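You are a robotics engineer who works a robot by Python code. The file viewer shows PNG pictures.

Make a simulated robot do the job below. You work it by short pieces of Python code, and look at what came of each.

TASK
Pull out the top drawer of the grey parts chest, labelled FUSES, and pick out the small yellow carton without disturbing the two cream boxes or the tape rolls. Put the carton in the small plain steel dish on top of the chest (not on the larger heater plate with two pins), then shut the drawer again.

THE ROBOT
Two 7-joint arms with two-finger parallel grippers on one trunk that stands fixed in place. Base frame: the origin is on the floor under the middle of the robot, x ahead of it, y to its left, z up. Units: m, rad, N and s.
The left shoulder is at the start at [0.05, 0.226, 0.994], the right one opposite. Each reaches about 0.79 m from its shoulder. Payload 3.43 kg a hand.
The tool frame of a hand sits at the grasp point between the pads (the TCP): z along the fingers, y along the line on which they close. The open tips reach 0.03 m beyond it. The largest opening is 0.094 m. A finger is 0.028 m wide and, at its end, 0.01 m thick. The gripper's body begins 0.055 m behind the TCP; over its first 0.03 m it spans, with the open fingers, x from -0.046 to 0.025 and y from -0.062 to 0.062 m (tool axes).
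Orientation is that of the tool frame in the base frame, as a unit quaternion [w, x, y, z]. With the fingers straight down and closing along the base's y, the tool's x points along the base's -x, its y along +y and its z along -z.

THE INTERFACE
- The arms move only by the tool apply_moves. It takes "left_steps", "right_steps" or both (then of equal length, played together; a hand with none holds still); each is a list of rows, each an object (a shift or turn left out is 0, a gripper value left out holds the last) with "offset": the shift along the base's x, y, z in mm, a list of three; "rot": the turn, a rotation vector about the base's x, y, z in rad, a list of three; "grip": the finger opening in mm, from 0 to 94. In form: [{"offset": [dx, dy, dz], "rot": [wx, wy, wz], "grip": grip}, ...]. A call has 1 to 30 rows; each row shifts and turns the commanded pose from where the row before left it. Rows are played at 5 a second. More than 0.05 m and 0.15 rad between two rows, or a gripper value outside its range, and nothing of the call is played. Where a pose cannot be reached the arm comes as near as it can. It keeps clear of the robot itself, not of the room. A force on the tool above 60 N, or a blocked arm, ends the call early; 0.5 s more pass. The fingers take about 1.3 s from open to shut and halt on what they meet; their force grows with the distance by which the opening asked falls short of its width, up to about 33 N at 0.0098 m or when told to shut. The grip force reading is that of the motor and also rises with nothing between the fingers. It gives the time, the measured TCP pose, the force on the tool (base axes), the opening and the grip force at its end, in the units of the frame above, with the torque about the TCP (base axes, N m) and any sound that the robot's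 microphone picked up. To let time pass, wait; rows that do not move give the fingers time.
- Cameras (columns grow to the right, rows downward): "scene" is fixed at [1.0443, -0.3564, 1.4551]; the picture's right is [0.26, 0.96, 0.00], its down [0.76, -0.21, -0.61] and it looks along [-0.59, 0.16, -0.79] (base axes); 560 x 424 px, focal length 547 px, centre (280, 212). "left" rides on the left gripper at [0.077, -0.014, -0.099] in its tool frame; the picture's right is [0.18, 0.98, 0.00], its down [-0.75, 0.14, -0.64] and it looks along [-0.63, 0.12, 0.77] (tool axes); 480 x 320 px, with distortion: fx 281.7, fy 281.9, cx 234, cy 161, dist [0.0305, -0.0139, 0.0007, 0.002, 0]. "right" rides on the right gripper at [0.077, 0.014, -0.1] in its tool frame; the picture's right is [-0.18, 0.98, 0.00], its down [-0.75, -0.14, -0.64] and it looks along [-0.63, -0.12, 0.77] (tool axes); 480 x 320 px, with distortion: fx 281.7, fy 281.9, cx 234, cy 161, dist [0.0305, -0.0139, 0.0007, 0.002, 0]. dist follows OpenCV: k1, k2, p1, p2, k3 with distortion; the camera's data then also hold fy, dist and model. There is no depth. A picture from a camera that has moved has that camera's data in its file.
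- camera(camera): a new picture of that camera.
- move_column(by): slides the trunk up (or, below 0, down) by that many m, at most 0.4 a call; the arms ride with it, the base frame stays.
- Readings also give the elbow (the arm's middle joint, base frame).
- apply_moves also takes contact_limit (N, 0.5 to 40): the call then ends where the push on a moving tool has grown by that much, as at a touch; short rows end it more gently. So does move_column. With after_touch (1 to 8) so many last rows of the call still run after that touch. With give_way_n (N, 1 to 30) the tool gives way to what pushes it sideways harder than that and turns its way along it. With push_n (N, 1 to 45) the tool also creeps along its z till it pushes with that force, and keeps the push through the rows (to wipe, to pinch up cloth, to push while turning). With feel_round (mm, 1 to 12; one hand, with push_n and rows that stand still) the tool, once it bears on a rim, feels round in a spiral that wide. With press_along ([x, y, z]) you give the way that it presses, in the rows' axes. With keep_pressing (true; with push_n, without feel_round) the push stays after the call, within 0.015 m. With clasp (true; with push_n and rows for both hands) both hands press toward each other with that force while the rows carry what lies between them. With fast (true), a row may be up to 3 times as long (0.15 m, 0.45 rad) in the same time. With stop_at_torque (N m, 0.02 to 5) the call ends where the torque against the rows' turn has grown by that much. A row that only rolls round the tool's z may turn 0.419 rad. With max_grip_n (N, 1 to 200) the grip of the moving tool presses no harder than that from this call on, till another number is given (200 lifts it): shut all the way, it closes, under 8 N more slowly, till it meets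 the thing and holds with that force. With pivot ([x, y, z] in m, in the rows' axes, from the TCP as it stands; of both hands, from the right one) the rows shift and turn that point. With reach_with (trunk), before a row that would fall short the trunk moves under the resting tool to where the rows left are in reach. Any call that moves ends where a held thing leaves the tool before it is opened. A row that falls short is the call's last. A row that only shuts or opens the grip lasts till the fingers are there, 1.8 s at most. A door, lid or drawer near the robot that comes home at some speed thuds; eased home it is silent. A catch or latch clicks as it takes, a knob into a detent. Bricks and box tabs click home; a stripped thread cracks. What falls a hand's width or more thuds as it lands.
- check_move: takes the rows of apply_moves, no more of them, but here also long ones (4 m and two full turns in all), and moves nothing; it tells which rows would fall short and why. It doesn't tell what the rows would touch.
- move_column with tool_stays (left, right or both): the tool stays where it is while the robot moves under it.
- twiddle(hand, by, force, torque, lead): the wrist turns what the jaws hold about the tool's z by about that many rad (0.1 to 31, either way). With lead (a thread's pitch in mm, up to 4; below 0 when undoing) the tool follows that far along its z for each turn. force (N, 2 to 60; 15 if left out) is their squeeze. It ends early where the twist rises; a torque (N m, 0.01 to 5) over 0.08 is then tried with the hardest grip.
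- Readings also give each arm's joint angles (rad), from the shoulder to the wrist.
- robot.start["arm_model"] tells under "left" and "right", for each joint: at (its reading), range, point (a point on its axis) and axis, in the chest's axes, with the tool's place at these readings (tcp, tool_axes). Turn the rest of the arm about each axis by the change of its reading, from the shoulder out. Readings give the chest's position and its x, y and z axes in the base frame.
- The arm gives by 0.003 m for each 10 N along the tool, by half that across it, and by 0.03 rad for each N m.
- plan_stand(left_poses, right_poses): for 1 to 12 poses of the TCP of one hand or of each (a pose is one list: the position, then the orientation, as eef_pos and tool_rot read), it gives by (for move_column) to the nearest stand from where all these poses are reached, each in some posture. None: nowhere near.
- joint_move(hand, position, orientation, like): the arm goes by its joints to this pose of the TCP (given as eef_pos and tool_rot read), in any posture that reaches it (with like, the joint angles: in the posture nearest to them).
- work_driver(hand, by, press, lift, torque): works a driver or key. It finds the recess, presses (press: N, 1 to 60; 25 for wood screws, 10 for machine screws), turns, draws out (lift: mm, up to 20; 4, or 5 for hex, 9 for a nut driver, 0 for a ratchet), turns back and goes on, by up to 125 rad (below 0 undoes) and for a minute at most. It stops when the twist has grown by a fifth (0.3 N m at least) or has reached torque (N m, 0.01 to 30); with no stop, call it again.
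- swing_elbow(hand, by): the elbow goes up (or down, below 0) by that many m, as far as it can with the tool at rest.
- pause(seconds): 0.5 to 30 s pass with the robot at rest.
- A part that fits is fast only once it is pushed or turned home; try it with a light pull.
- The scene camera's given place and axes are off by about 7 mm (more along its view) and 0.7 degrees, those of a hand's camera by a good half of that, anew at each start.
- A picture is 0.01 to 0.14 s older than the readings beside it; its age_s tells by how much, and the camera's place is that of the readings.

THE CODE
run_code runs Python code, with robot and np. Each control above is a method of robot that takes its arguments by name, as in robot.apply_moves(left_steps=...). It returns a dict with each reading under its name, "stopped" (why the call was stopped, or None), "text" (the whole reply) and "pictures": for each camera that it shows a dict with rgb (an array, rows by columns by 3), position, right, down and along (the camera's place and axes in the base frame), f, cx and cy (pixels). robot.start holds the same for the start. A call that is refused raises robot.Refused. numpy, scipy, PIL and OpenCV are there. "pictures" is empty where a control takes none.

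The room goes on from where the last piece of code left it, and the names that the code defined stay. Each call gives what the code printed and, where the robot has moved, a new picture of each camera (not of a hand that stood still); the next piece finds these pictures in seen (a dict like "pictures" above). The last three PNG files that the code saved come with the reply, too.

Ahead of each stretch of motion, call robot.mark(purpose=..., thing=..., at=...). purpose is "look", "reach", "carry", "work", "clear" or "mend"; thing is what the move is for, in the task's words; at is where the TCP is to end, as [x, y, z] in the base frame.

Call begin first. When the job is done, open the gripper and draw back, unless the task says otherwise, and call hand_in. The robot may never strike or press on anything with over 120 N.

Request:
begin()

```text
The code runs in /workdir/runs/start0.
clock: 0.0
left_eef_pos: [0.4826, 0.0387, 0.9643]
left_tool_rot: [-0.001, -0.001, 1.0, 0.0]
left_force: [0.0, -0.7, 0.1]
left_ft_torque: [0.01, 0.0, 0.03]
left_opening: 0.0941
left_finger_force: 0.1
left_joint angles: [1.794, 0.246, -1.365, 1.311, -1.421, 1.874, -2.032]
left_elbow: [0.3422, 0.2825, 1.0649]
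right_eef_pos: [0.2937, -0.3527, 0.9544]
right_tool_rot: [-0.001, 0.001, 1.0, 0.0]
right_force: [0.2, -0.1, 0.5]
right_ft_torque: [0.0, 0.01, -0.03]
right_opening: 0.0942
right_finger_force: 0.0
right_joint angles: [0.077, 1.799, 0.372, 2.173, -1.119, 1.794, -2.454]
right_elbow: [0.0618, -0.5213, 1.0697]
trunk travel left (down, up): [-0.021, 0.246]
chest position: [-0.0006, 0.0001, 0.9932]
chest axes: [[1.0, 0.0, 0.0], [0.0, 1.0, 0.0], [0.0, 0.0, 1.0]]
at 0 s; pictures: scene, right, left
```

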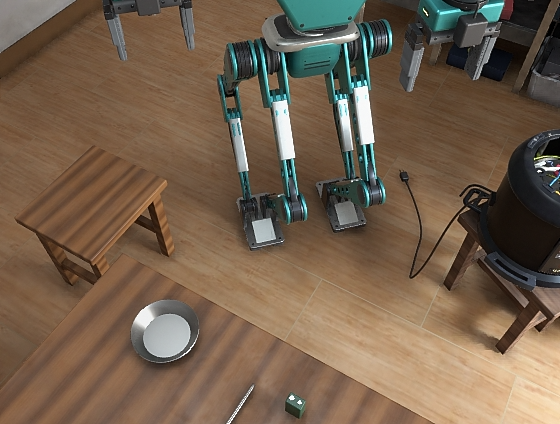

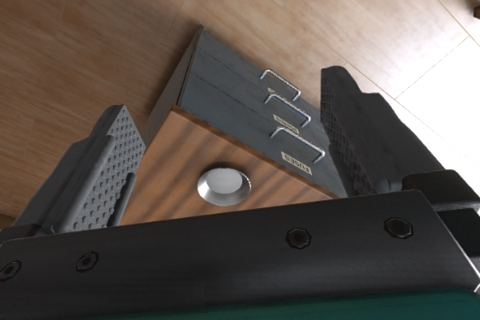

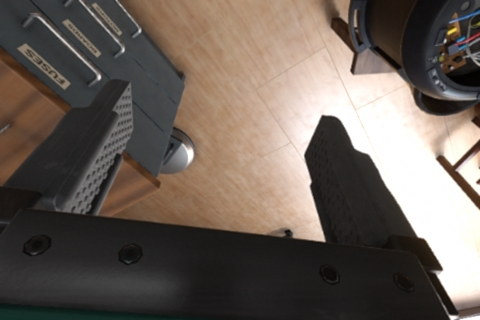

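```python
from PIL import Image
import json
S=robot.start
print(S.keys())
for k,p in S['pictures'].items():
    print(k,{a:(np.round(b,4).tolist() if a!='rgb' and not isinstance(b,str) else None) for a,b in p.items()})
    im=Image.fromarray(p['rgb']); im.resize((im.width*3,im.height*3),Image.LANCZOS).save(f'{k}0.png')
print(S['arm_model'])
```

```text
dict_keys(['stopped', 'text', 'clock', 'left_eef_pos', 'left_tool_rot', 'left_force', 'left_ft_torque', 'left_opening', 'left_finger_force', 'left_joint angles', 'left_elbow', 'right_eef_pos', 'right_tool_rot', 'right_force', 'right_ft_torque', 'right_opening', 'right_finger_force', 'right_joint angles', 'right_elbow', 'trunk travel left (down, up)', 'chest position', 'chest axes', 'pictures', 'arm_model'])
scene {'position': [1.0443, -0.3564, 1.4551], 'right': [0.2641, 0.9645, 0.0], 'down': [0.7605, -0.2083, -0.615], 'along': [-0.5932, 0.1624, -0.7885], 'f': 546.7, 'cx': 280.0, 'cy': 212.0, 'age_s': 0.082, 'rgb': None}
right {'position': [0.2157, -0.3394, 1.0533], 'right': [0.1851, 0.9827, 0.0009], 'down': [0.7523, -0.1423, 0.6433], 'along': [0.6323, -0.1183, -0.7656], 'f': 281.7, 'cx': 234.0, 'cy': 161.0, 'fy': 281.9, 'dist': [0.0305, -0.0139, 0.0007, 0.002, 0.0], 'model': None, 'age_s': 0.017, 'rgb': None}
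left {'position': [0.405, 0.0231, 1.0652], 'right': [-0.1853, 0.9827, -0.0014], 'down': [0.7538, 0.143, 0.6413], 'along': [0.6304, 0.1178, -0.7673], 'f': 281.7, 'cx': 234.0, 'cy': 161.0, 'fy': 281.9, 'dist': [0.0305, -0.0139, 0.0007, 0.002, 0.0], 'model': None, 'age_s': 0.022, 'rgb': None}
{'left': {'at': [1.79402, 0.24696, -1.36467, 1.31144, -1.42035, 1.87448, -2.03156], 'range': [[-1.15192, 2.96706], [-0.40143, 2.56563], [-2.56563, 2.56563], [0.03491, 2.51327], [-2.86234, 2.86234], [-2.00713, 2.00713], [-3.00197, 3.00197]], 'point': [[0.05, 0.1612, 0.0], [0.05, 0.2256, 0.0], [0.1362, 0.2479, 0.0196], [0.341, 0.2809, 0.0703], [0.3983, 0.2101, 0.1013], [0.4831, 0.0392, 0.1611], [0.4831, 0.0392, 0.1061]], 'axis': [[0.0, -1.0, 0.0], [-0.2214, 0.0, 0.9752], [-0.9456, -0.2445, -0.2147], [0.2655, -0.1984, -0.9435], [-0.4242, 0.8547, -0.2991], [0.8958, 0.4445, -0.0003], [0.0003, 0.0002, 1.0]], 'slides': [False, False, False, False, False, False, False], 'tcp': [0.483, 0.0392, -0.0289], 'tool_axes': [[-1.0, 0.0001, 0.0003], [0.0001, 1.0, -0.0002], [-0.0003, -0.0002, -1.0]]}, 'right': {'at': [0.07714, 1.79874, 0.37106, 2.17241, -1.11893, 1.79472, -2.45428], 'range': [[-1.15192, 2.96706], [-0.40143, 2.56563], [-2.56563, 2.56563], [0.03491, 2.51327], [-2.86234, 2.86234], [-2.00713, 2.00713], [-3.00197, 3.00197]], 'point': [[0.05, -0.1612, 0.0], [0.05, -0.2256, 0.0], [0.0484, -0.3144, 0.0205], [0.0628, -0.5199, 0.0769], [0.1436, -0.4768, 0.1063], [0.2942, -0.3531, 0.1507], [0.2942, -0.3531, 0.0957]], 'axis': [[0.0, -1.0, 0.0], [-0.997, 0.0, -0.077], [-0.0174, -0.9742, 0.2252], [-0.4315, 0.2105, 0.8772], [0.7534, 0.6189, 0.2221], [-0.6348, 0.7727, 0.0], [0.0, 0.0, -1.0]], 'slides': [False, False, False, False, False, False, False], 'tcp': [0.2942, -0.3531, -0.0393], 'tool_axes': [[-1.0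, -0.0004, 0.0], [-0.0004, 1.0, 0.0], [0.0, 0.0, -1.0]]}}
at 0 s; pictures: scene0.png, right0.png, left0.png
```

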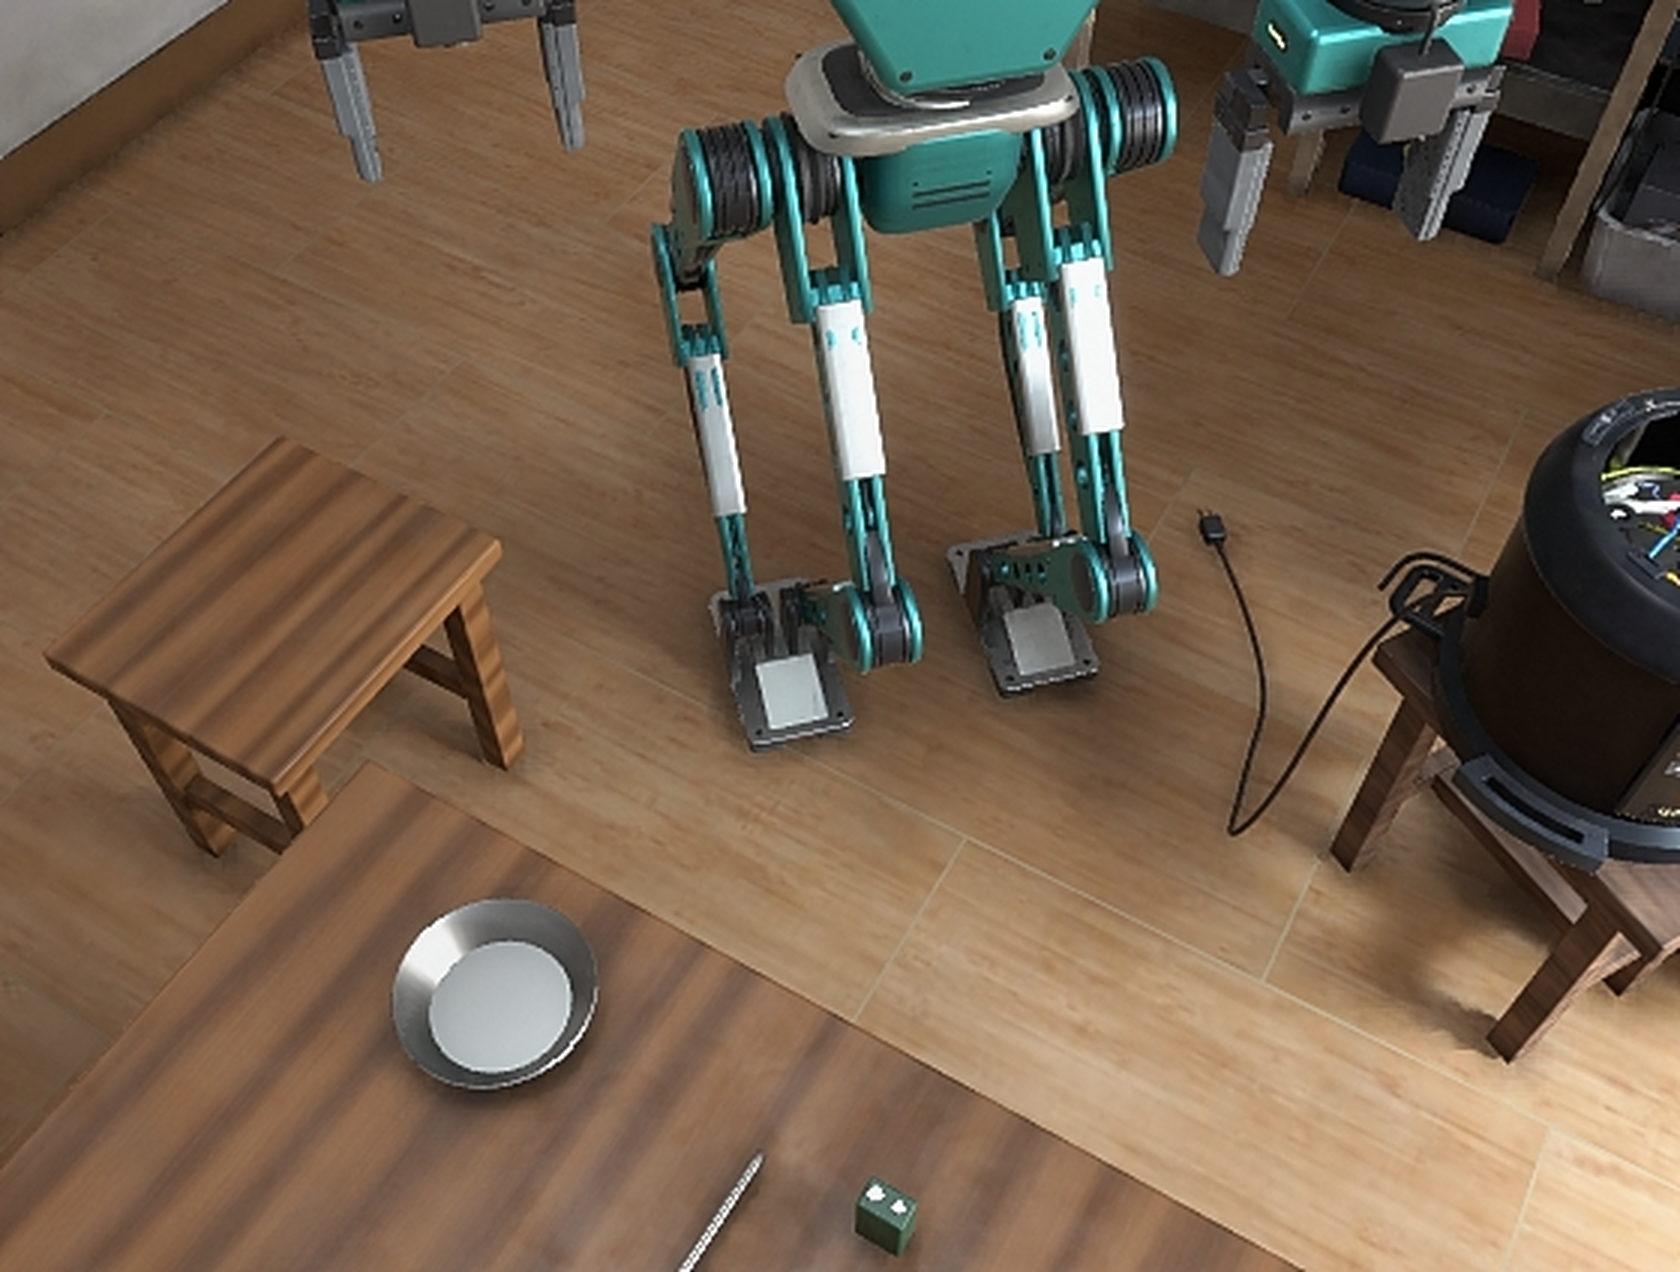

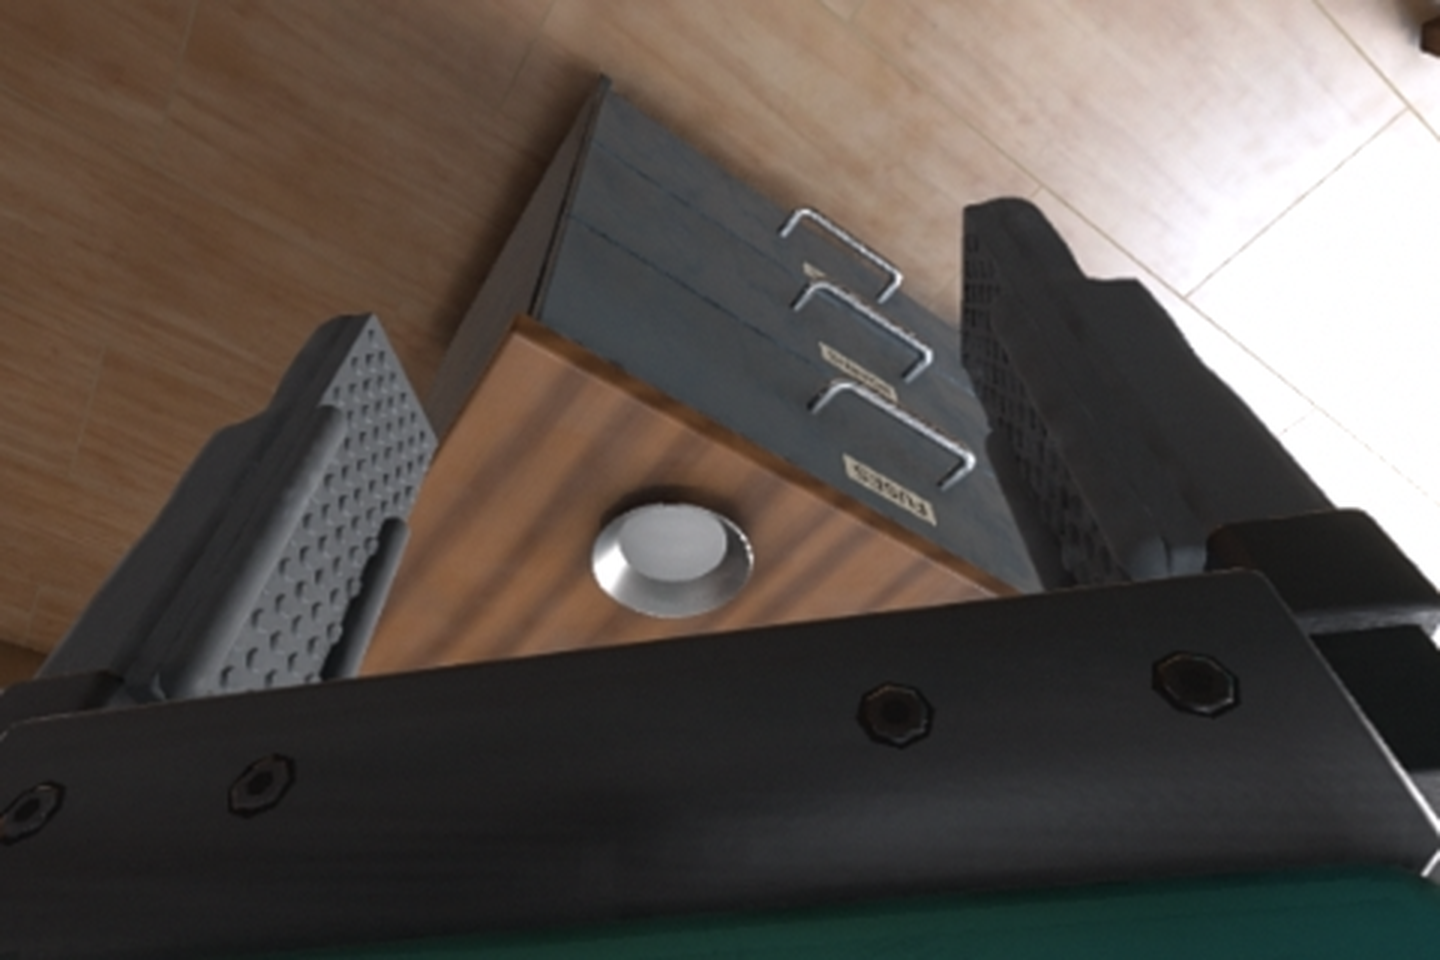

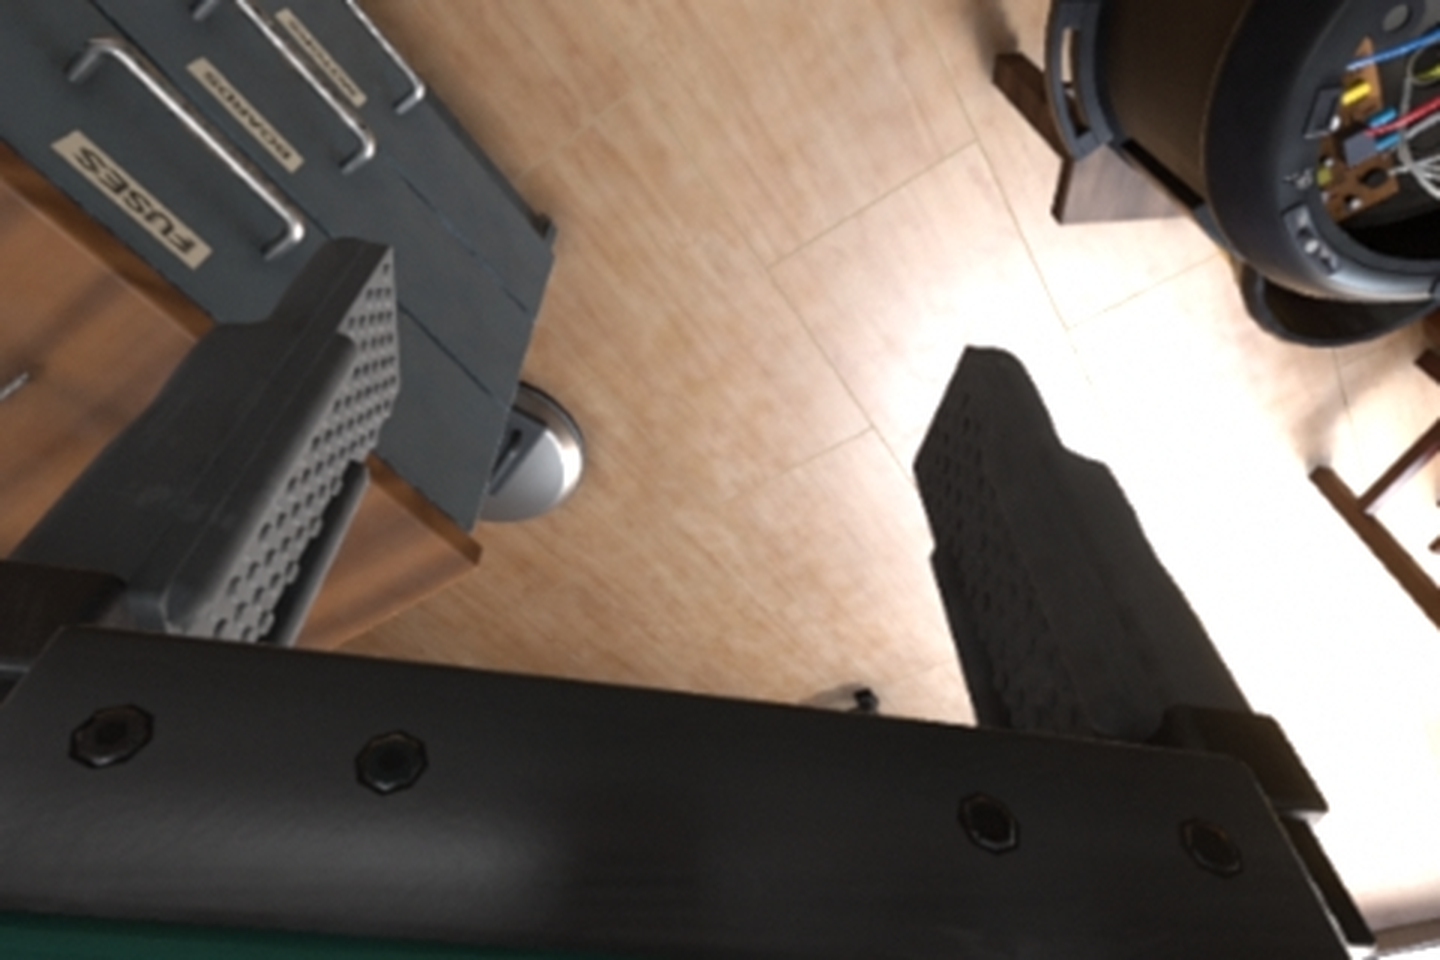

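```python
import cv2
from scipy.spatial.transform import Rotation as R
def ray(p,u,v):
    K=np.array([[p['f'],0,p['cx']],[0,p.get('fy',p['f']),p['cy']],[0,0,1.]])
    d=np.array(p.get('dist',[0,0,0,0,0]),float)
    x,y=cv2.undistortPoints(np.array([[[u,v]]],float),K,d)[0,0]
    r=np.array(p['right'])*x+np.array(p['down'])*y+np.array(p['along'])
    return np.array(p['position']),r/np.linalg.norm(r)
def proj(p,X):
    X=np.atleast_2d(X)-np.array(p['position'])
    c=np.stack([X@np.array(p['right']),X@np.array(p['down']),X@np.array(p['along'])],1)
    K=np.array([[p['f'],0,p['cx']],[0,p.get('fy',p['f']),p['cy']],[0,0,1.]])
    d=np.array(p.get('dist',[0,0,0,0,0]),float)
    return cv2.projectPoints(c,np.zeros(3),np.zeros(3),K,d)[0][:,0]
def tri(*rs):
    A=np.zeros((3,3));b=np.zeros(3)
    for o,d in rs:
        M=np.eye(3)-np.outer(d,d);A+=M;b+=M@o
    X=np.linalg.solve(A,b)
    return X,[float(np.linalg.norm(np.cross(X-o,d))) for o,d in rs]
def onz(p,u,v,z):
    o,d=ray(p,u,v);return o+d*(z-o[2])/d[2]
def crop(p,box,s,name):
    im=Image.fromarray(p['rgb']).crop(box);im=im.resize((im.width*s,im.height*s),Image.BICUBIC);im.save(name)
P0=S['pictures']
sc,rr,ll=P0['scene'],P0['right'],P0['left']
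def U(a,b): return ((a+.5)/3-.5,(b+.5)/3-.5)
print('corner',tri(ray(sc,*U(367,762)),ray(rr,*U(516,329))))
print('dish rim',tri(ray(sc,*U(495,993)),ray(rr,*U(673,560))))
print('dish bot',tri(ray(sc,*U(501,1006)),ray(rr,*U(673,543))))
print('handle A bend',tri(ray(ll,*U(105,42)),ray(rr,*U(838,384))))
print('handle B bend',tri(ray(ll,*U(300,228)),ray(rr,*U(973,457))))
print('handle A foot',tri(ray(ll,*U(72,75)),ray(rr,*U(812,410))))
print('handle B foot',tri(ray(ll,*U(268,255)),ray(rr,*U(944,487))))
print('label',tri(ray(ll,*U(75,130)),ray(rr,*U(843,455))),tri(ray(ll,*U(211,251)),ray(rr,*U(933,503))))
crop(rr,(250,55,340,185),10,'a.png');crop(ll,(0,0,150,110),8,'b.png')
```

```text
corner (array([ 0.43588404, -0.48874699,  0.62443112]), [0.0008726782460144951, 0.000872678246014542])
dish rim (array([ 0.61773668, -0.43402861,  0.64276336]), [0.001605597248091485, 0.0016055972480913119])
dish bot (array([ 0.61751311, -0.4339555 ,  0.62618935]), [0.0020690648376508517, 0.0020690648376507407])
handle A bend (array([ 0.59177659, -0.30435394,  0.50493939]), [0.0024060267178346428, 0.002406026717834593])
handle B bend (array([ 0.68629466, -0.20221366,  0.50597256]), [0.0048787715335242695, 0.004878771533524249])
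handle A foot (array([ 0.61322464, -0.32706042,  0.50606212]), [0.0038420357801194085, 0.0038420357801193868])
handle B foot (array([ 0.71075449, -0.22589998,  0.5086702 ]), [0.0035336974120943176, 0.0035336974120944347])
label (array([ 0.63028709, -0.30896478,  0.54590956]), [0.0034260359364124628, 0.0034260359364124042]) (array([ 0.69206389, -0.24297631,  0.54783088]), [0.004484243064361648, 0.004484243064361761])
at 0 s; pictures: a.png, b.png
```

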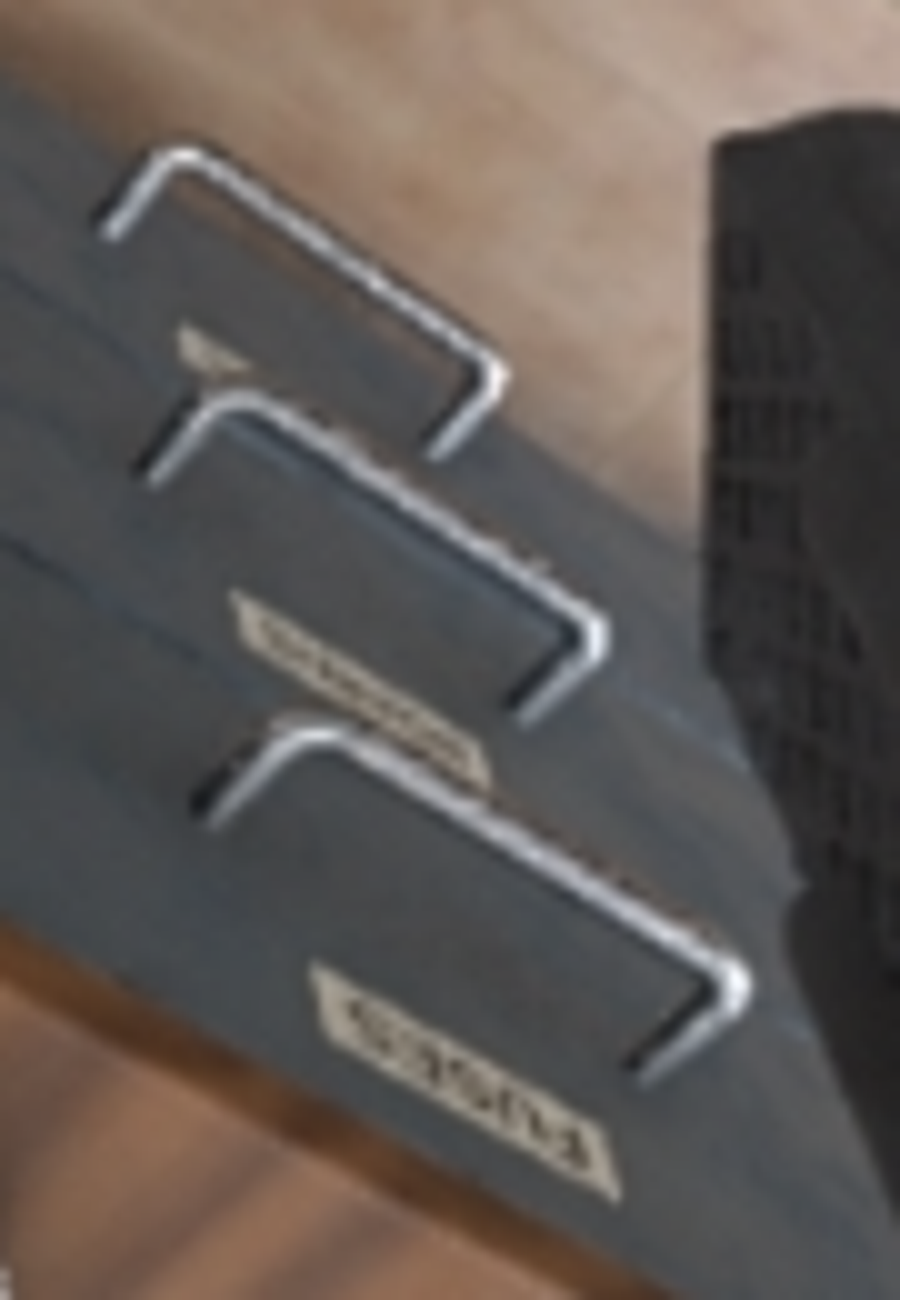

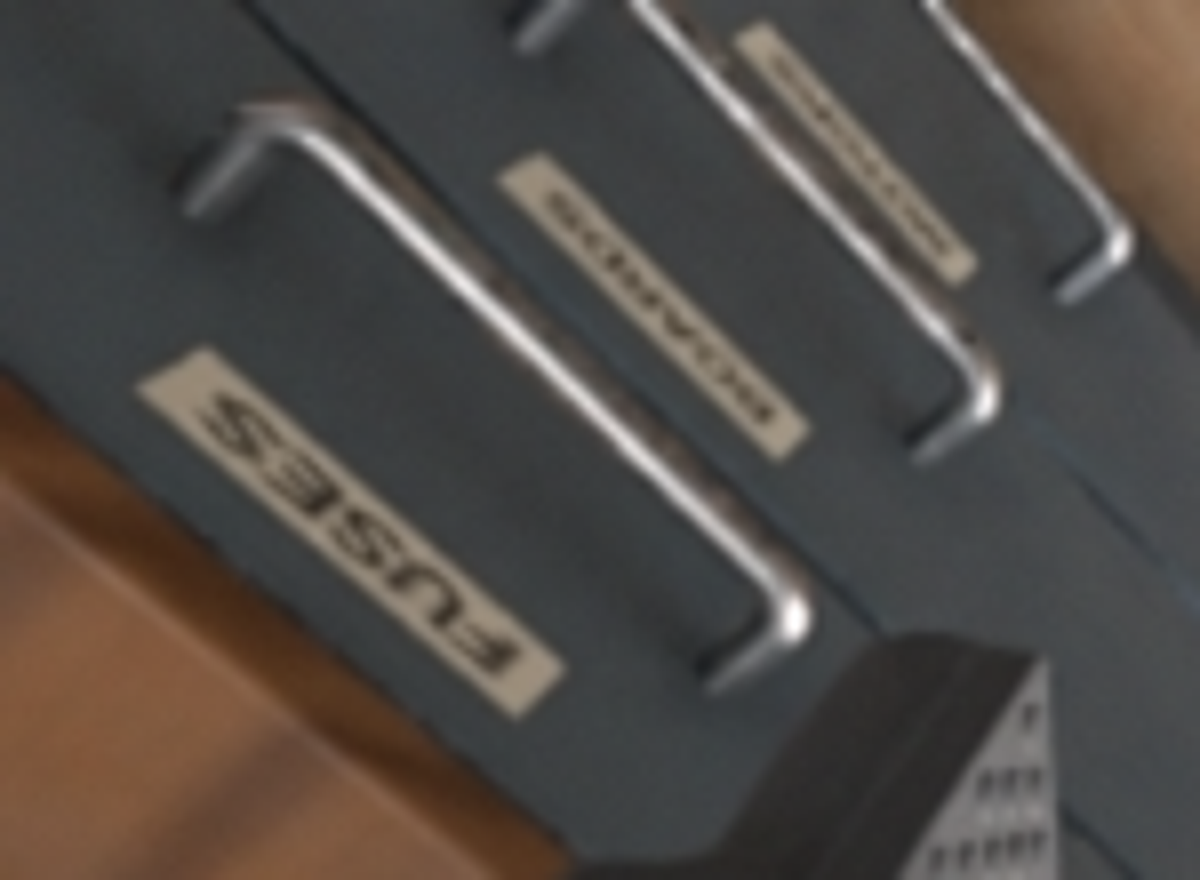

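```python
zt=0.625
a=onz(sc,*U(367,762),zt);b=onz(sc,*U(1300,1268),zt);c=onz(sc,*U(0,1168),zt)
print(a,b,c,np.degrees(np.arctan2(*(b-a)[[1,0]])),np.degrees(np.arctan2(*(c-a)[[1,0]])))
a2=onz(rr,*U(516,329),zt);b2=onz(rr,*U(992,597),zt);print(a2,b2,np.degrees(np.arctan2(*(b2-a2)[[1,0]])))
a3=onz(ll,*U(0,176),zt);b3=onz(ll,*U(478,566),zt);print(a3,b3,np.degrees(np.arctan2(*(b3-a3)[[1,0]])))
print('screw tip',tri(ray(sc,*U(763,1153)),ray(ll,*U(28,375))))
print('green',onz(sc,*U(886,1235),zt))
def Ca(x,y): return (250+(x+.5)/10-.5,55+(y+.5)/10-.5)
def Cb(x,y): return ((x+.5)/8-.5,(y+.5)/8-.5)
for nme,pa,pb in [('footA',(205,815),(185,200)),('footB',(637,1073),(705,680)),('bendB',(738,985),(795,610)),('bendA',(305,725),(280,112)),
   ('lab1',(310,960),(205,345)),('lab2',(320,1030),(136,388)),('lab3',(607,1125),(568,671)),('lab4',(620,1202),(519,720)),
   ('h2footB',(515,715),(915,450)),('h2bendB',(597,635),(985,392)),('h3footB',(430,452),(1063,297))]:
    print(nme,tri(ray(rr,*Ca(*pa)),ray(ll,*Cb(*pb))))
print('floor corner',onz(rr,*U(605,75),0),onz(ll,*U(553,215),0))
print('cooker stool feet',onz(sc,*U(1350,868),0),onz(sc,*U(1505,1060),0))
print('stool feet',onz(sc,*U(512,768),0),onz(sc,*U(215,855),0))
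print('cooker handle',tri(ray(sc,*U(1530,810)),ray(ll,*U(1070,70))))
print('stool corner',tri(ray(sc,*U(1650,965)),ray(ll,*U(1060,222))))
for pt in [(392,1000),(598,985),(490,898),(495,1089)]: print(onz(sc,*U(*pt),0.643))
for pt in [(430,1010),(572,1000),(505,941),(497,1072)]: print(onz(sc,*U(*pt),0.627))
```

```text
[ 0.43659439 -0.48778811  0.625     ] [ 0.86072635 -0.07121155  0.625     ] [ 0.63883432 -0.6922764   0.625     ] 44.48509934875729 -45.31672230930255
[ 0.43557949 -0.48945991  0.625     ] [ 0.71661894 -0.21541618  0.625     ] 44.2779390706351
[ 0.6306677  -0.30496027  0.625     ] [ 0.87503034 -0.05795017  0.625     ] 45.30870123906001
screw tip (array([ 0.7421946 , -0.31384676,  0.6446244 ]), [0.0005887900461179957, 0.0005887900461179916])
green [ 0.7912983  -0.26384831  0.625     ]
footA (array([ 0.61250402, -0.32787498,  0.50675721]), [0.0044691005919966645, 0.004469100591996737])
footB (array([ 0.71091307, -0.22855052,  0.50801144]), [0.003993849018528521, 0.003993849018528416])
bendB (array([ 0.68728911, -0.20379527,  0.50709155]), [0.003948915245395812, 0.003948915245395821])
bendA (array([ 0.58987599, -0.30235367,  0.50747468]), [0.0033604964954875843, 0.0033604964954877543])
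lab1 (array([ 0.63012568, -0.30903332,  0.5437598 ]), [0.0037933368302301477, 0.0037933368302302353])
lab2 (array([ 0.63136461, -0.31003612,  0.56798266]), [0.00415969666057118, 0.0041596966605712505])
lab3 (array([ 0.6936441 , -0.24340441,  0.54499544]), [0.004519267343949621, 0.004519267343949537])
lab4 (array([ 0.69605516, -0.24508402,  0.56843259]), [0.003908252365462969, 0.0039082523654629])
h2footB (array([ 0.71116697, -0.22888888,  0.34084997]), [0.003378876246436435, 0.003378876246436348])
h2bendB (array([ 0.687215  , -0.20506247,  0.34255095]), [0.0039963886542206, 0.00399638865422042])
h3footB (array([ 0.71309142, -0.22804979,  0.1737416 ]), [0.0037660998842004773, 0.0037660998842004418])
floor corner [ 0.45951884 -0.4997073   0.        ] [ 0.87039293 -0.08862997  0.        ]
cooker stool feet [0.37234411 0.36255648 0.        ] [0.59854847 0.41048134 0.        ]
stool feet [ 0.02729546 -0.43928761  0.        ] [ 0.0529067 -0.7466938  0.       ]
cooker handle (array([0.52847273, 0.33610997, 0.36114801]), [0.006099622585666574, 0.006099622585666517])
stool corner (array([0.65435334, 0.39719136, 0.311326  ]), [0.004344932469068255, 0.004344932469068183])
[ 0.60762092 -0.48616835  0.643     ]
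[ 0.62811507 -0.3782266   0.643     ]
[ 0.55990264 -0.42709667  0.643     ]
[ 0.67187708 -0.43988239  0.643     ]
[ 0.61041026 -0.46939017  0.627     ]
[ 0.62497668 -0.39392131  0.627     ]
[ 0.57969529 -0.42411862  0.627     ]
[ 0.65541633 -0.43919508  0.627     ]
at 0 s; pictures: none, as the robot has not moved
```

```python
ang=np.radians(45.0)
uu=np.array([np.cos(ang),np.sin(ang),0]);nn=np.array([-np.sin(ang),np.cos(ang),0]);zz=np.array([0,0,1.])
bar=np.array([0.6375,-0.2530,0.507])
def q2R(q): return R.from_quat([q[1],q[2],q[3],q[0]])
def R2q(r): x,y,z,w=r.as_quat(); return [w,x,y,z]
def mirror(r): o,d=r;m=np.array([1,-1,1]);return o*m,d*m
print('knee',tri(ray(sc,*U(885,625)),mirror(ray(sc,*U(1120,575)))))
print('thigh',tri(ray(sc,*U(838,305)),mirror(ray(sc,*U(1082,262)))))
print('hip',tri(ray(sc,*U(735,175)),mirror(ray(sc,*U(1135,110)))))
def handleR(pitch,yaw,flip=False):
    p,yw=np.radians(pitch),np.radians(yaw)
    z0=-nn*np.cos(p)-zz*np.sin(p); x0=-uu; y0=np.cross(z0,x0)
    z=z0*np.cos(yw)+uu*np.sin(yw); y=-y0 if flip else y0; x=np.cross(y,z)
    return R.from_matrix(np.stack([x,y,z],1))
last=S
def cur(h='right'): return np.array(last[h+'_eef_pos']),q2R(last[h+'_tool_rot'])
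def row(p0,r0,p1,r1,g=None):
    d={'offset':((np.array(p1)-p0)*1000).tolist(),'rot':(r1*r0.inv()).as_rotvec().tolist()}
    if g is not None: d['grip']=float(g)
    return d
p0,r0=cur()
for pitch in (25,35,45):
  for yaw in (0,10,20):
    r=handleR(pitch,yaw);z=r.as_matrix()[:,2];g=bar-0.012*z;pre=g-0.07*z
    res=robot.check_move(right_steps=[row(p0,r0,pre,r),row(pre,r,g,r),row(g,r,g+nn*.15,r),row(g,r,g+nn*.1,r),row(g,r,g+nn*.08,r)])
    print(pitch,yaw,np.linalg.norm(g-0.19*z-[0.05,-0.226,0.994]).round(3),res['text'])
```

```text
knee (array([ 0.25242654, -0.10231087,  0.40537268]), [0.00027766563168969753, 0.00027766563168973076])
thigh (array([ 0.09916387, -0.0999293 ,  0.614986  ]), [0.0005156964756197001, 0.0005156964756198292])
hip (array([ 0.0280744 , -0.16067335,  0.6959926 ]), [0.0006183248230320957, 0.0006183248230320426])
25 0 0.618 right hand would fall short: row 1, 2, 3, 4, 5 (row 1: joint 1, 2 at its end (1 is at the shoulder); short by 0.247 m and 0.628 rad; another posture of the arm reaches the last pose; with reach_with the robot looks for a place from which the rows are in reach)
25 10 0.598 right hand would fall short: row 1, 2, 3, 4, 5 (row 1: joint 1, 2 at its end (1 is at the shoulder); short by 0.229 m and 0.628 rad; no clear posture reaches the last pose from here; it does with the tool turned by [0.052, 0.209, -0.157] rad about the base axes; with reach_with the robot looks for a place from which the rows are in reach)
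25 20 0.584 right hand would fall short: row 1, 2, 3, 4, 5 (row 1: joint 1, 2 at its end (1 is at the shoulder); short by 0.212 m and 0.611 rad; no clear posture reaches the last pose from here; it does with the tool turned by [0.035, 0.227, -0.14] rad about the base axes; with reach_with the robot looks for a place from which the rows are in reach)
35 0 0.606 right hand would fall short: row 1, 2, 3, 4, 5 (row 1: joint 1, 2 at its end (1 is at the shoulder); short by 0.226 m and 0.524 rad; another posture of the arm reaches the last pose; with reach_with the robot looks for a place from which the rows are in reach)
35 10 0.586 right hand would fall short: row 1, 2, 3, 4, 5 (row 1: joint 1, 2 at its end (1 is at the shoulder); short by 0.206 m and 0.524 rad; another posture of the arm reaches the last pose; with reach_with the robot looks for a place from which the rows are in reach)
35 20 0.573 right hand would fall short: row 1, 2, 3, 4, 5 (row 1: joint 1, 2 at its end (1 is at the shoulder); short by 0.189 m and 0.506 rad; another posture of the arm reaches the last pose; with reach_with the robot looks for a place from which the rows are in reach)
45 0 0.601 right hand would fall short: row 1, 2, 3, 4, 5 (row 1: joint 1, 2 at its end (1 is at the shoulder); short by 0.208 m and 0.454 rad; another posture of the arm reaches the last pose; with reach_with the robot looks for a place from which the rows are in reach)
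45 10 0.58 right hand would fall short: row 1, 2, 3, 4, 5 (row 1: joint 1, 2 at its end (1 is at the shoulder); short by 0.185 m and 0.419 rad; another posture of the arm reaches the last pose; with reach_with the robot looks for a place from which the rows are in reach)
45 20 0.567 right hand would fall short: row 1, 2, 3, 4, 5 (row 1: joint 1, 2 at its end (1 is at the shoulder); short by 0.167 m and 0.401 rad; another posture of the arm reaches the last pose; with reach_with the robot looks for a place from which the rows are in reach)
at 0 s; pictures: scene
```

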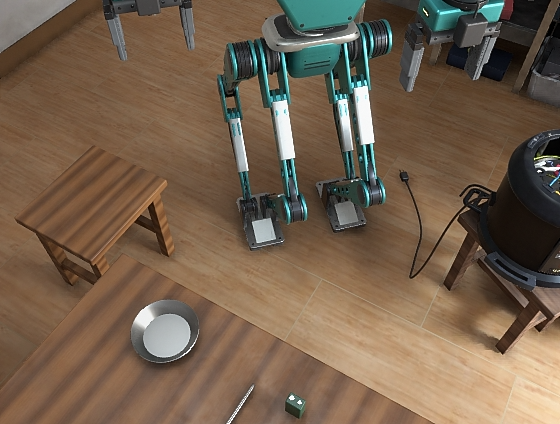

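```python
from scipy.optimize import least_squares
AM=S['arm_model']['right']
q_at=np.array(AM['at']);rng=np.array(AM['range']);pts=np.array(AM['point']);axs=np.array(AM['axis']);axs/=np.linalg.norm(axs,axis=1)[:,None]
chest=np.array(S['chest position'])
def fk(q,ch=None):
    ch=chest if ch is None else ch
    Rm=np.eye(3);t=np.zeros(3);J=[]
    for i in range(7):
        J.append(Rm@pts[i]+t+ch)
        Ri=R.from_rotvec(axs[i]*(q[i]-q_at[i])).as_matrix()
        t=t+Rm@(pts[i]-Ri@pts[i]);Rm=Rm@Ri
    return Rm@np.array(AM['tcp'])+t+ch,R.from_matrix(Rm@np.array(AM['tool_axes']).T),np.array(J)
def ik(p,r,q0,w=0.002):
    def f(q):
        a,b,_=fk(q);return np.r_[a-p,0.3*(b*r.inv()).as_rotvec(),w*(q-q0)]
    s=least_squares(f,np.clip(q0,rng[:,0]+.02,rng[:,1]-.02),bounds=(rng[:,0]+.01,rng[:,1]-.01))
    return s.x,np.linalg.norm(s.fun[:6])
np.set_printoptions(precision=3,suppress=True,linewidth=160)
print(fk(np.array(S['right_joint angles']))[2])
rs=np.random.RandomState(0)
for pitch,yaw,flip in [(35,15,False),(35,15,True)]:
    r=handleR(pitch,yaw,flip);z=r.as_matrix()[:,2];g=bar-0.012*z
    print(pitch,yaw,flip)
    for k in range(25):
        q,e=ik(g,r,rs.uniform(rng[:,0],rng[:,1])*0.7,w=0.0005)
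        if e<1e-3: print(q,fk(q)[2][3])
```

```text
[[ 0.049 -0.161  0.993]
 [ 0.049 -0.226  0.993]
 [ 0.048 -0.314  1.014]
 [ 0.062 -0.52   1.07 ]
 [ 0.143 -0.477  1.1  ]
 [ 0.293 -0.353  1.144]
 [ 0.293 -0.353  1.089]]
35 15 False
[ 0.542 -0.031 -0.172  0.663 -0.986 -0.58  -0.05 ] [ 0.223 -0.213  0.743]
[ 0.828  0.24  -1.46   0.663 -0.152 -0.805  0.487] [ 0.272 -0.278  0.792]
[ 0.54  -0.138  0.148  0.663  1.923  0.48   2.992] [ 0.221 -0.187  0.745]
[ 1.093 -0.321  2.357  0.663  1.522 -0.358  1.405] [ 0.303 -0.143  0.846]
[ 0.567  0.051 -0.426  0.663 -0.811 -0.649  0.045] [ 0.228 -0.233  0.747]
[ 0.596  0.103 -0.606  0.663 -0.691 -0.691  0.118] [ 0.233 -0.245  0.751]
[ 0.558 -0.205  0.356  0.663 -1.384 -0.412 -0.194] [ 0.224 -0.17   0.75 ]
[ 0.537 -0.106  0.05   0.663 -1.146 -0.512 -0.123] [ 0.221 -0.194  0.744]
[ 0.552  0.012 -0.303  0.663 -0.895 -0.617 -0.003] [ 0.225 -0.223  0.745]
[ 0.552 -0.188  0.301  0.663 -1.338 -0.43  -0.184] [ 0.223 -0.175  0.748]
[ 0.537 -0.08  -0.026  0.663 -1.09  -0.536 -0.1  ] [ 0.221 -0.201  0.743]
[ 0.753  0.223 -1.218  0.663 -0.302 -0.788  0.38 ] [ 0.26  -0.274  0.779]
[ 0.975 -0.391  1.924  0.663 -1.145  0.225 -1.825] [ 0.284 -0.127  0.826]
[ 0.753 -0.391  1.219  0.662  0.591  0.157 -2.958] [ 0.251 -0.127  0.788]
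[ 0.556 -0.2    0.339  0.663  1.771  0.417  2.951] [ 0.223 -0.172  0.749]
[ 0.622 -0.308  0.731  0.663  1.404  0.287  2.945] [ 0.233 -0.146  0.763]
[ 0.681  0.187 -0.97   0.663 -0.456 -0.758  0.272] [ 0.248 -0.266  0.766]
[ 0.537 -0.067 -0.063  0.663 -1.063 -0.547 -0.087] [ 0.222 -0.204  0.743]
[ 0.567  0.051 -0.424  0.663 -0.812 -0.648  0.044] [ 0.228 -0.233  0.747]
[ 0.612  0.123 -0.682  0.663  2.5    0.707 -2.992] [ 0.236 -0.25   0.754]
[ 0.544 -0.016 -0.215  0.663 -0.956 -0.592 -0.035] [ 0.223 -0.216  0.744]
[ 0.57   0.057 -0.445  0.663 -0.798 -0.654  0.052] [ 0.228 -0.234  0.747]
[ 0.566  0.049 -0.419  0.663 -0.816 -0.647  0.042] [ 0.228 -0.232  0.747]
35 15 True
[ 0.62  -0.306  0.72   0.663 -1.725 -0.291  2.942] [ 0.232 -0.147  0.763]
[ 0.753 -0.391  1.219  0.662  0.589  0.157  0.185] [ 0.251 -0.127  0.788]
[ 0.592  0.096 -0.581  0.663  2.434  0.685  0.108] [ 0.233 -0.244  0.751]
[ 0.54  -0.137  0.145  0.663 -1.216 -0.481  2.992] [ 0.221 -0.187  0.745]
[ 0.54  -0.138  0.146  0.663 -1.217 -0.481  2.992] [ 0.221 -0.187  0.745]
[ 0.544 -0.159  0.211  0.663  1.874  0.46  -0.165] [ 0.222 -0.181  0.746]
[ 1.001  0.213 -2.008  0.663  0.186 -0.802 -2.41 ] [ 0.298 -0.272  0.824]
[ 0.54  -0.137  0.145  0.663 -1.216 -0.481  2.992] [ 0.221 -0.187  0.745]
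[ 0.689  0.192 -0.999  0.663  2.703  0.761  0.285] [ 0.249 -0.267  0.767]
[ 0.644  0.157 -0.825  0.663  2.592  0.734  0.21 ] [ 0.242 -0.259  0.76 ]
[ 0.54  -0.138  0.147  0.663 -1.218 -0.481  2.992] [ 0.221 -0.187  0.745]
[ 0.747 -0.39   1.198  0.663 -2.5   -0.16  -2.992] [ 0.25  -0.127  0.787]
[ 0.759  0.225 -1.238  0.663  2.852  0.789  0.389] [ 0.261 -0.275  0.78 ]
[ 0.834  0.241 -1.478  0.663 -0.141 -0.806 -2.647] [ 0.273 -0.278  0.793]
[ 0.606 -0.29   0.654  0.663 -1.656 -0.312  2.933] [ 0.23 -0.15  0.76]
[ 0.696  0.196 -1.024  0.663 -0.423 -0.765 -2.846] [ 0.251 -0.268  0.769]
[ 0.538 -0.117  0.083  0.663  1.971  0.501 -0.132] [ 0.221 -0.192  0.744]
[ 0.753 -0.391  1.218  0.662  0.594  0.157  0.181] [ 0.251 -0.127  0.788]
[ 0.54  -0.138  0.146  0.663 -1.217 -0.481  2.992] [ 0.221 -0.187  0.745]
at 0 s; pictures: none, as the robot has not moved
```

```python
Rh=handleR(32,15);zh=Rh.as_matrix()[:,2];g=bar-0.014*zh;pre=g-0.07*zh
qpre,e=ik(pre,Rh,np.array([0.65,0.35,-1.0,1.1,-0.4,-0.9,0.3]));print(qpre,e,pre)
q0=np.array(S['right_joint angles'])
for t in np.linspace(0,1,11):
    p,r,J=fk(q0+(qpre-q0)*t);print(round(t,1),p,r.as_matrix()[:,2],'n',(p@nn).round(3),'elbow',J[3])
q=qpre
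for d in (0,0.1,0.2,0.3):
    q,e=ik(g+nn*d,Rh,q);print(d,q,round(e,4),fk(q)[2][3])
print(robot.plan_stand(right_poses=[list(pre)+R2q(Rh),list(g)+R2q(Rh),list(g+nn*.15)+R2q(Rh),list(g+nn*.3)+R2q(Rh),list(g+nn*.3-0.04*zh)+R2q(Rh)])['text'])
```

```text
[ 0.553  0.352 -1.051  1.175 -0.431 -1.091  0.246] 5.756042650105565e-06 [ 0.573 -0.22   0.55 ]
0.0 [ 0.294 -0.353  0.954] [ 0.001 -0.    -1.   ] n -0.457 elbow [ 0.062 -0.52   1.07 ]
0.1 [ 0.343 -0.325  0.934] [ 0.134  0.391 -0.911] n -0.472 elbow [ 0.065 -0.528  1.025]
0.2 [ 0.398 -0.308  0.927] [ 0.304  0.661 -0.686] n -0.499 elbow [ 0.072 -0.529  0.98 ]
0.3 [ 0.456 -0.307  0.919] [ 0.492  0.767 -0.413] n -0.539 elbow [ 0.083 -0.523  0.936]
0.4 [ 0.512 -0.317  0.897] [ 0.676  0.715 -0.179] n -0.586 elbow [ 0.097 -0.509  0.894]
0.5 [ 0.561 -0.329  0.856] [ 0.832  0.552 -0.048] n -0.629 elbow [ 0.114 -0.49   0.856]
0.6 [ 0.598 -0.333  0.795] [ 0.94   0.339 -0.038] n -0.658 elbow [ 0.133 -0.464  0.823]
0.7 [ 0.618 -0.322  0.724] [ 0.984  0.125 -0.128] n -0.665 elbow [ 0.153 -0.432  0.795]
0.8 [ 0.619 -0.297  0.652] [ 0.96  -0.067 -0.272] n -0.648 elbow [ 0.174 -0.396  0.774]
0.9 [ 0.603 -0.26   0.591] [ 0.879 -0.237 -0.415] n -0.61 elbow [ 0.193 -0.356  0.759]
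1.0 [ 0.573 -0.22   0.55 ] [ 0.762 -0.396 -0.512] n -0.561 elbow [ 0.211 -0.314  0.751]
0 [ 0.696  0.189 -1.069  0.648 -0.489 -0.788  0.375] 0.0 [ 0.25  -0.265  0.768]
0.1 [ 0.53   0.219 -1.097  1.026 -0.531 -1.092  0.352] 0.0 [ 0.209 -0.274  0.739]
0.2 [ 0.412  0.148 -1.16   1.186 -0.622 -1.312  0.373] 0.0 [ 0.178 -0.252  0.719]
0.3 [ 0.313  0.017 -1.246  1.209 -0.724 -1.483  0.413] 0.0 [ 0.149 -0.212  0.706]
by: None
at 0 s; pictures: scene
```

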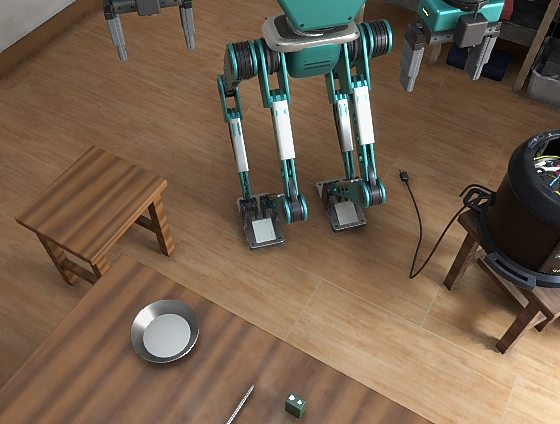

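```python
import time
t0=time.time()
for pitch,yaw in [(32,15),(32,8),(40,12),(45,10),(50,10)]:
  for flip in (False,True):
    r=handleR(pitch,yaw,flip);z=r.as_matrix()[:,2];g=bar-0.014*z
    print(pitch,yaw,flip,[ (d,robot.plan_stand(right_poses=[list(g+nn*d)+R2q(r)])['text']) for d in (0,0.1,0.2,0.25,0.3)],round(time.time()-t0))
```

```text
32 15 False [(0, 'by: None'), (0.1, 'by: 0.0'), (0.2, 'by: 0.0'), (0.25, 'by: 0.0'), (0.3, 'by: 0.0')] 1
32 15 True [(0, 'by: None'), (0.1, 'by: None'), (0.2, 'by: 0.0'), (0.25, 'by: 0.0'), (0.3, 'by: None')] 1
32 8 False [(0, 'by: None'), (0.1, 'by: 0.0'), (0.2, 'by: 0.0'), (0.25, 'by: 0.0'), (0.3, 'by: 0.0')] 2
32 8 True [(0, 'by: None'), (0.1, 'by: 0.0'), (0.2, 'by: 0.0'), (0.25, 'by: 0.0'), (0.3, 'by: 0.0')] 2
40 12 False [(0, 'by: None'), (0.1, 'by: 0.0'), (0.2, 'by: 0.0'), (0.25, 'by: 0.0'), (0.3, 'by: 0.0')] 3
40 12 True [(0, 'by: None'), (0.1, 'by: 0.0'), (0.2, 'by: None'), (0.25, 'by: None'), (0.3, 'by: 0.0')] 3
45 10 False [(0, 'by: None'), (0.1, 'by: 0.0'), (0.2, 'by: 0.0'), (0.25, 'by: 0.0'), (0.3, 'by: 0.0')] 4
45 10 True [(0, 'by: None'), (0.1, 'by: 0.0'), (0.2, 'by: None'), (0.25, 'by: None'), (0.3, 'by: None')] 4
50 10 False [(0, 'by: None'), (0.1, 'by: 0.0'), (0.2, 'by: 0.0'), (0.25, 'by: 0.0'), (0.3, 'by: 0.0')] 5
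50 10 True [(0, 'by: None'), (0.1, 'by: 0.0'), (0.2, 'by: 0.0'), (0.25, 'by: 0.0'), (0.3, 'by: 0.0')] 6
at 0 s; pictures: scene
```

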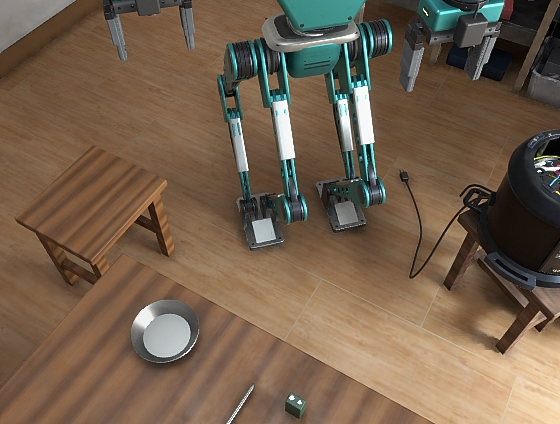

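```python
for pitch,yaw in [(32,15),(32,25),(40,20),(45,30)]:
    r=handleR(pitch,yaw);z=r.as_matrix()[:,2];g=bar-0.014*z
    print(pitch,yaw,[ (d,np.linalg.norm(g+nn*d-0.19*z-[0.05,-0.226,0.994]).round(3),robot.plan_stand(right_poses=[list(g+nn*d)+R2q(r)])['text']) for d in (0,0.01,0.02,0.04,0.06)])
    print(robot.check_move(right_steps=[row(p0,r0,g,r,30)])['text'])
# rows along the joint path
def jrows(qa,qb,n):
    P=[fk(qa+(qb-qa)*t)[:2] for t in np.linspace(0,1,n+1)]
    return [row(*P[i],*P[i+1]) for i in range(n)]
g=bar-0.014*zh
print(robot.check_move(right_steps=jrows(q0,qpre,20)+[row(pre,Rh,g,Rh)]+[row(g,Rh,g+nn*.1,Rh)]*3)['text'])
```

```text
32 15 [(0, np.float64(0.58), 'by: None'), (0.01, np.float64(0.575), 'by: None'), (0.02, np.float64(0.571), 'by: None'), (0.04, np.float64(0.562), 'by: 0.0'), (0.06, np.float64(0.554), 'by: 0.0')]
right hand would fall short: row 1 (row 1: joint 1, 2 at its end (1 is at the shoulder); short by 0.241 m and 0.593 rad; another posture of the arm reaches the last pose; with reach_with the robot looks for a place from which the rows are in reach)
32 25 [(0, np.float64(0.57), 'by: None'), (0.01, np.float64(0.565), 'by: 0.0'), (0.02, np.float64(0.56), 'by: 0.0'), (0.04, np.float64(0.551), 'by: 0.0'), (0.06, np.float64(0.543), 'by: 0.0')]
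right hand would fall short: row 1 (row 1: joint 1, 2 at its end (1 is at the shoulder); short by 0.23 m and 0.593 rad; another posture of the arm reaches the last pose; with reach_with the robot looks for a place from which the rows are in reach)
40 20 [(0, np.float64(0.567), 'by: 0.0'), (0.01, np.float64(0.562), 'by: 0.0'), (0.02, np.float64(0.557), 'by: 0.0'), (0.04, np.float64(0.548), 'by: 0.0'), (0.06, np.float64(0.539), 'by: 0.0')]
right hand would fall short: row 1 (row 1: joint 1, 2 at its end (1 is at the shoulder); short by 0.224 m and 0.524 rad; another posture of the arm reaches the last pose; with reach_with the robot looks for a place from which the rows are in reach)
45 30 [(0, np.float64(0.56), 'by: 0.0'), (0.01, np.float64(0.555), 'by: 0.0'), (0.02, np.float64(0.549), 'by: 0.0'), (0.04, np.float64(0.539), 'by: 0.0'), (0.06, np.float64(0.529), 'by: 0.0')]
right hand would fall short: row 1 (row 1: joint 1, 2 at its end (1 is at the shoulder); short by 0.209 m and 0.489 rad; another posture of the arm reaches the last pose; with reach_with the robot looks for a place from which the rows are in reach)
right hand would fall short: row 24 (row 24: the arm would meet the robot's body; short by 0.074 m and 0.0 rad; another posture of the arm reaches the last pose; with reach_with the robot looks for a place from which the rows are in reach)
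at 0 s; pictures: scene
```

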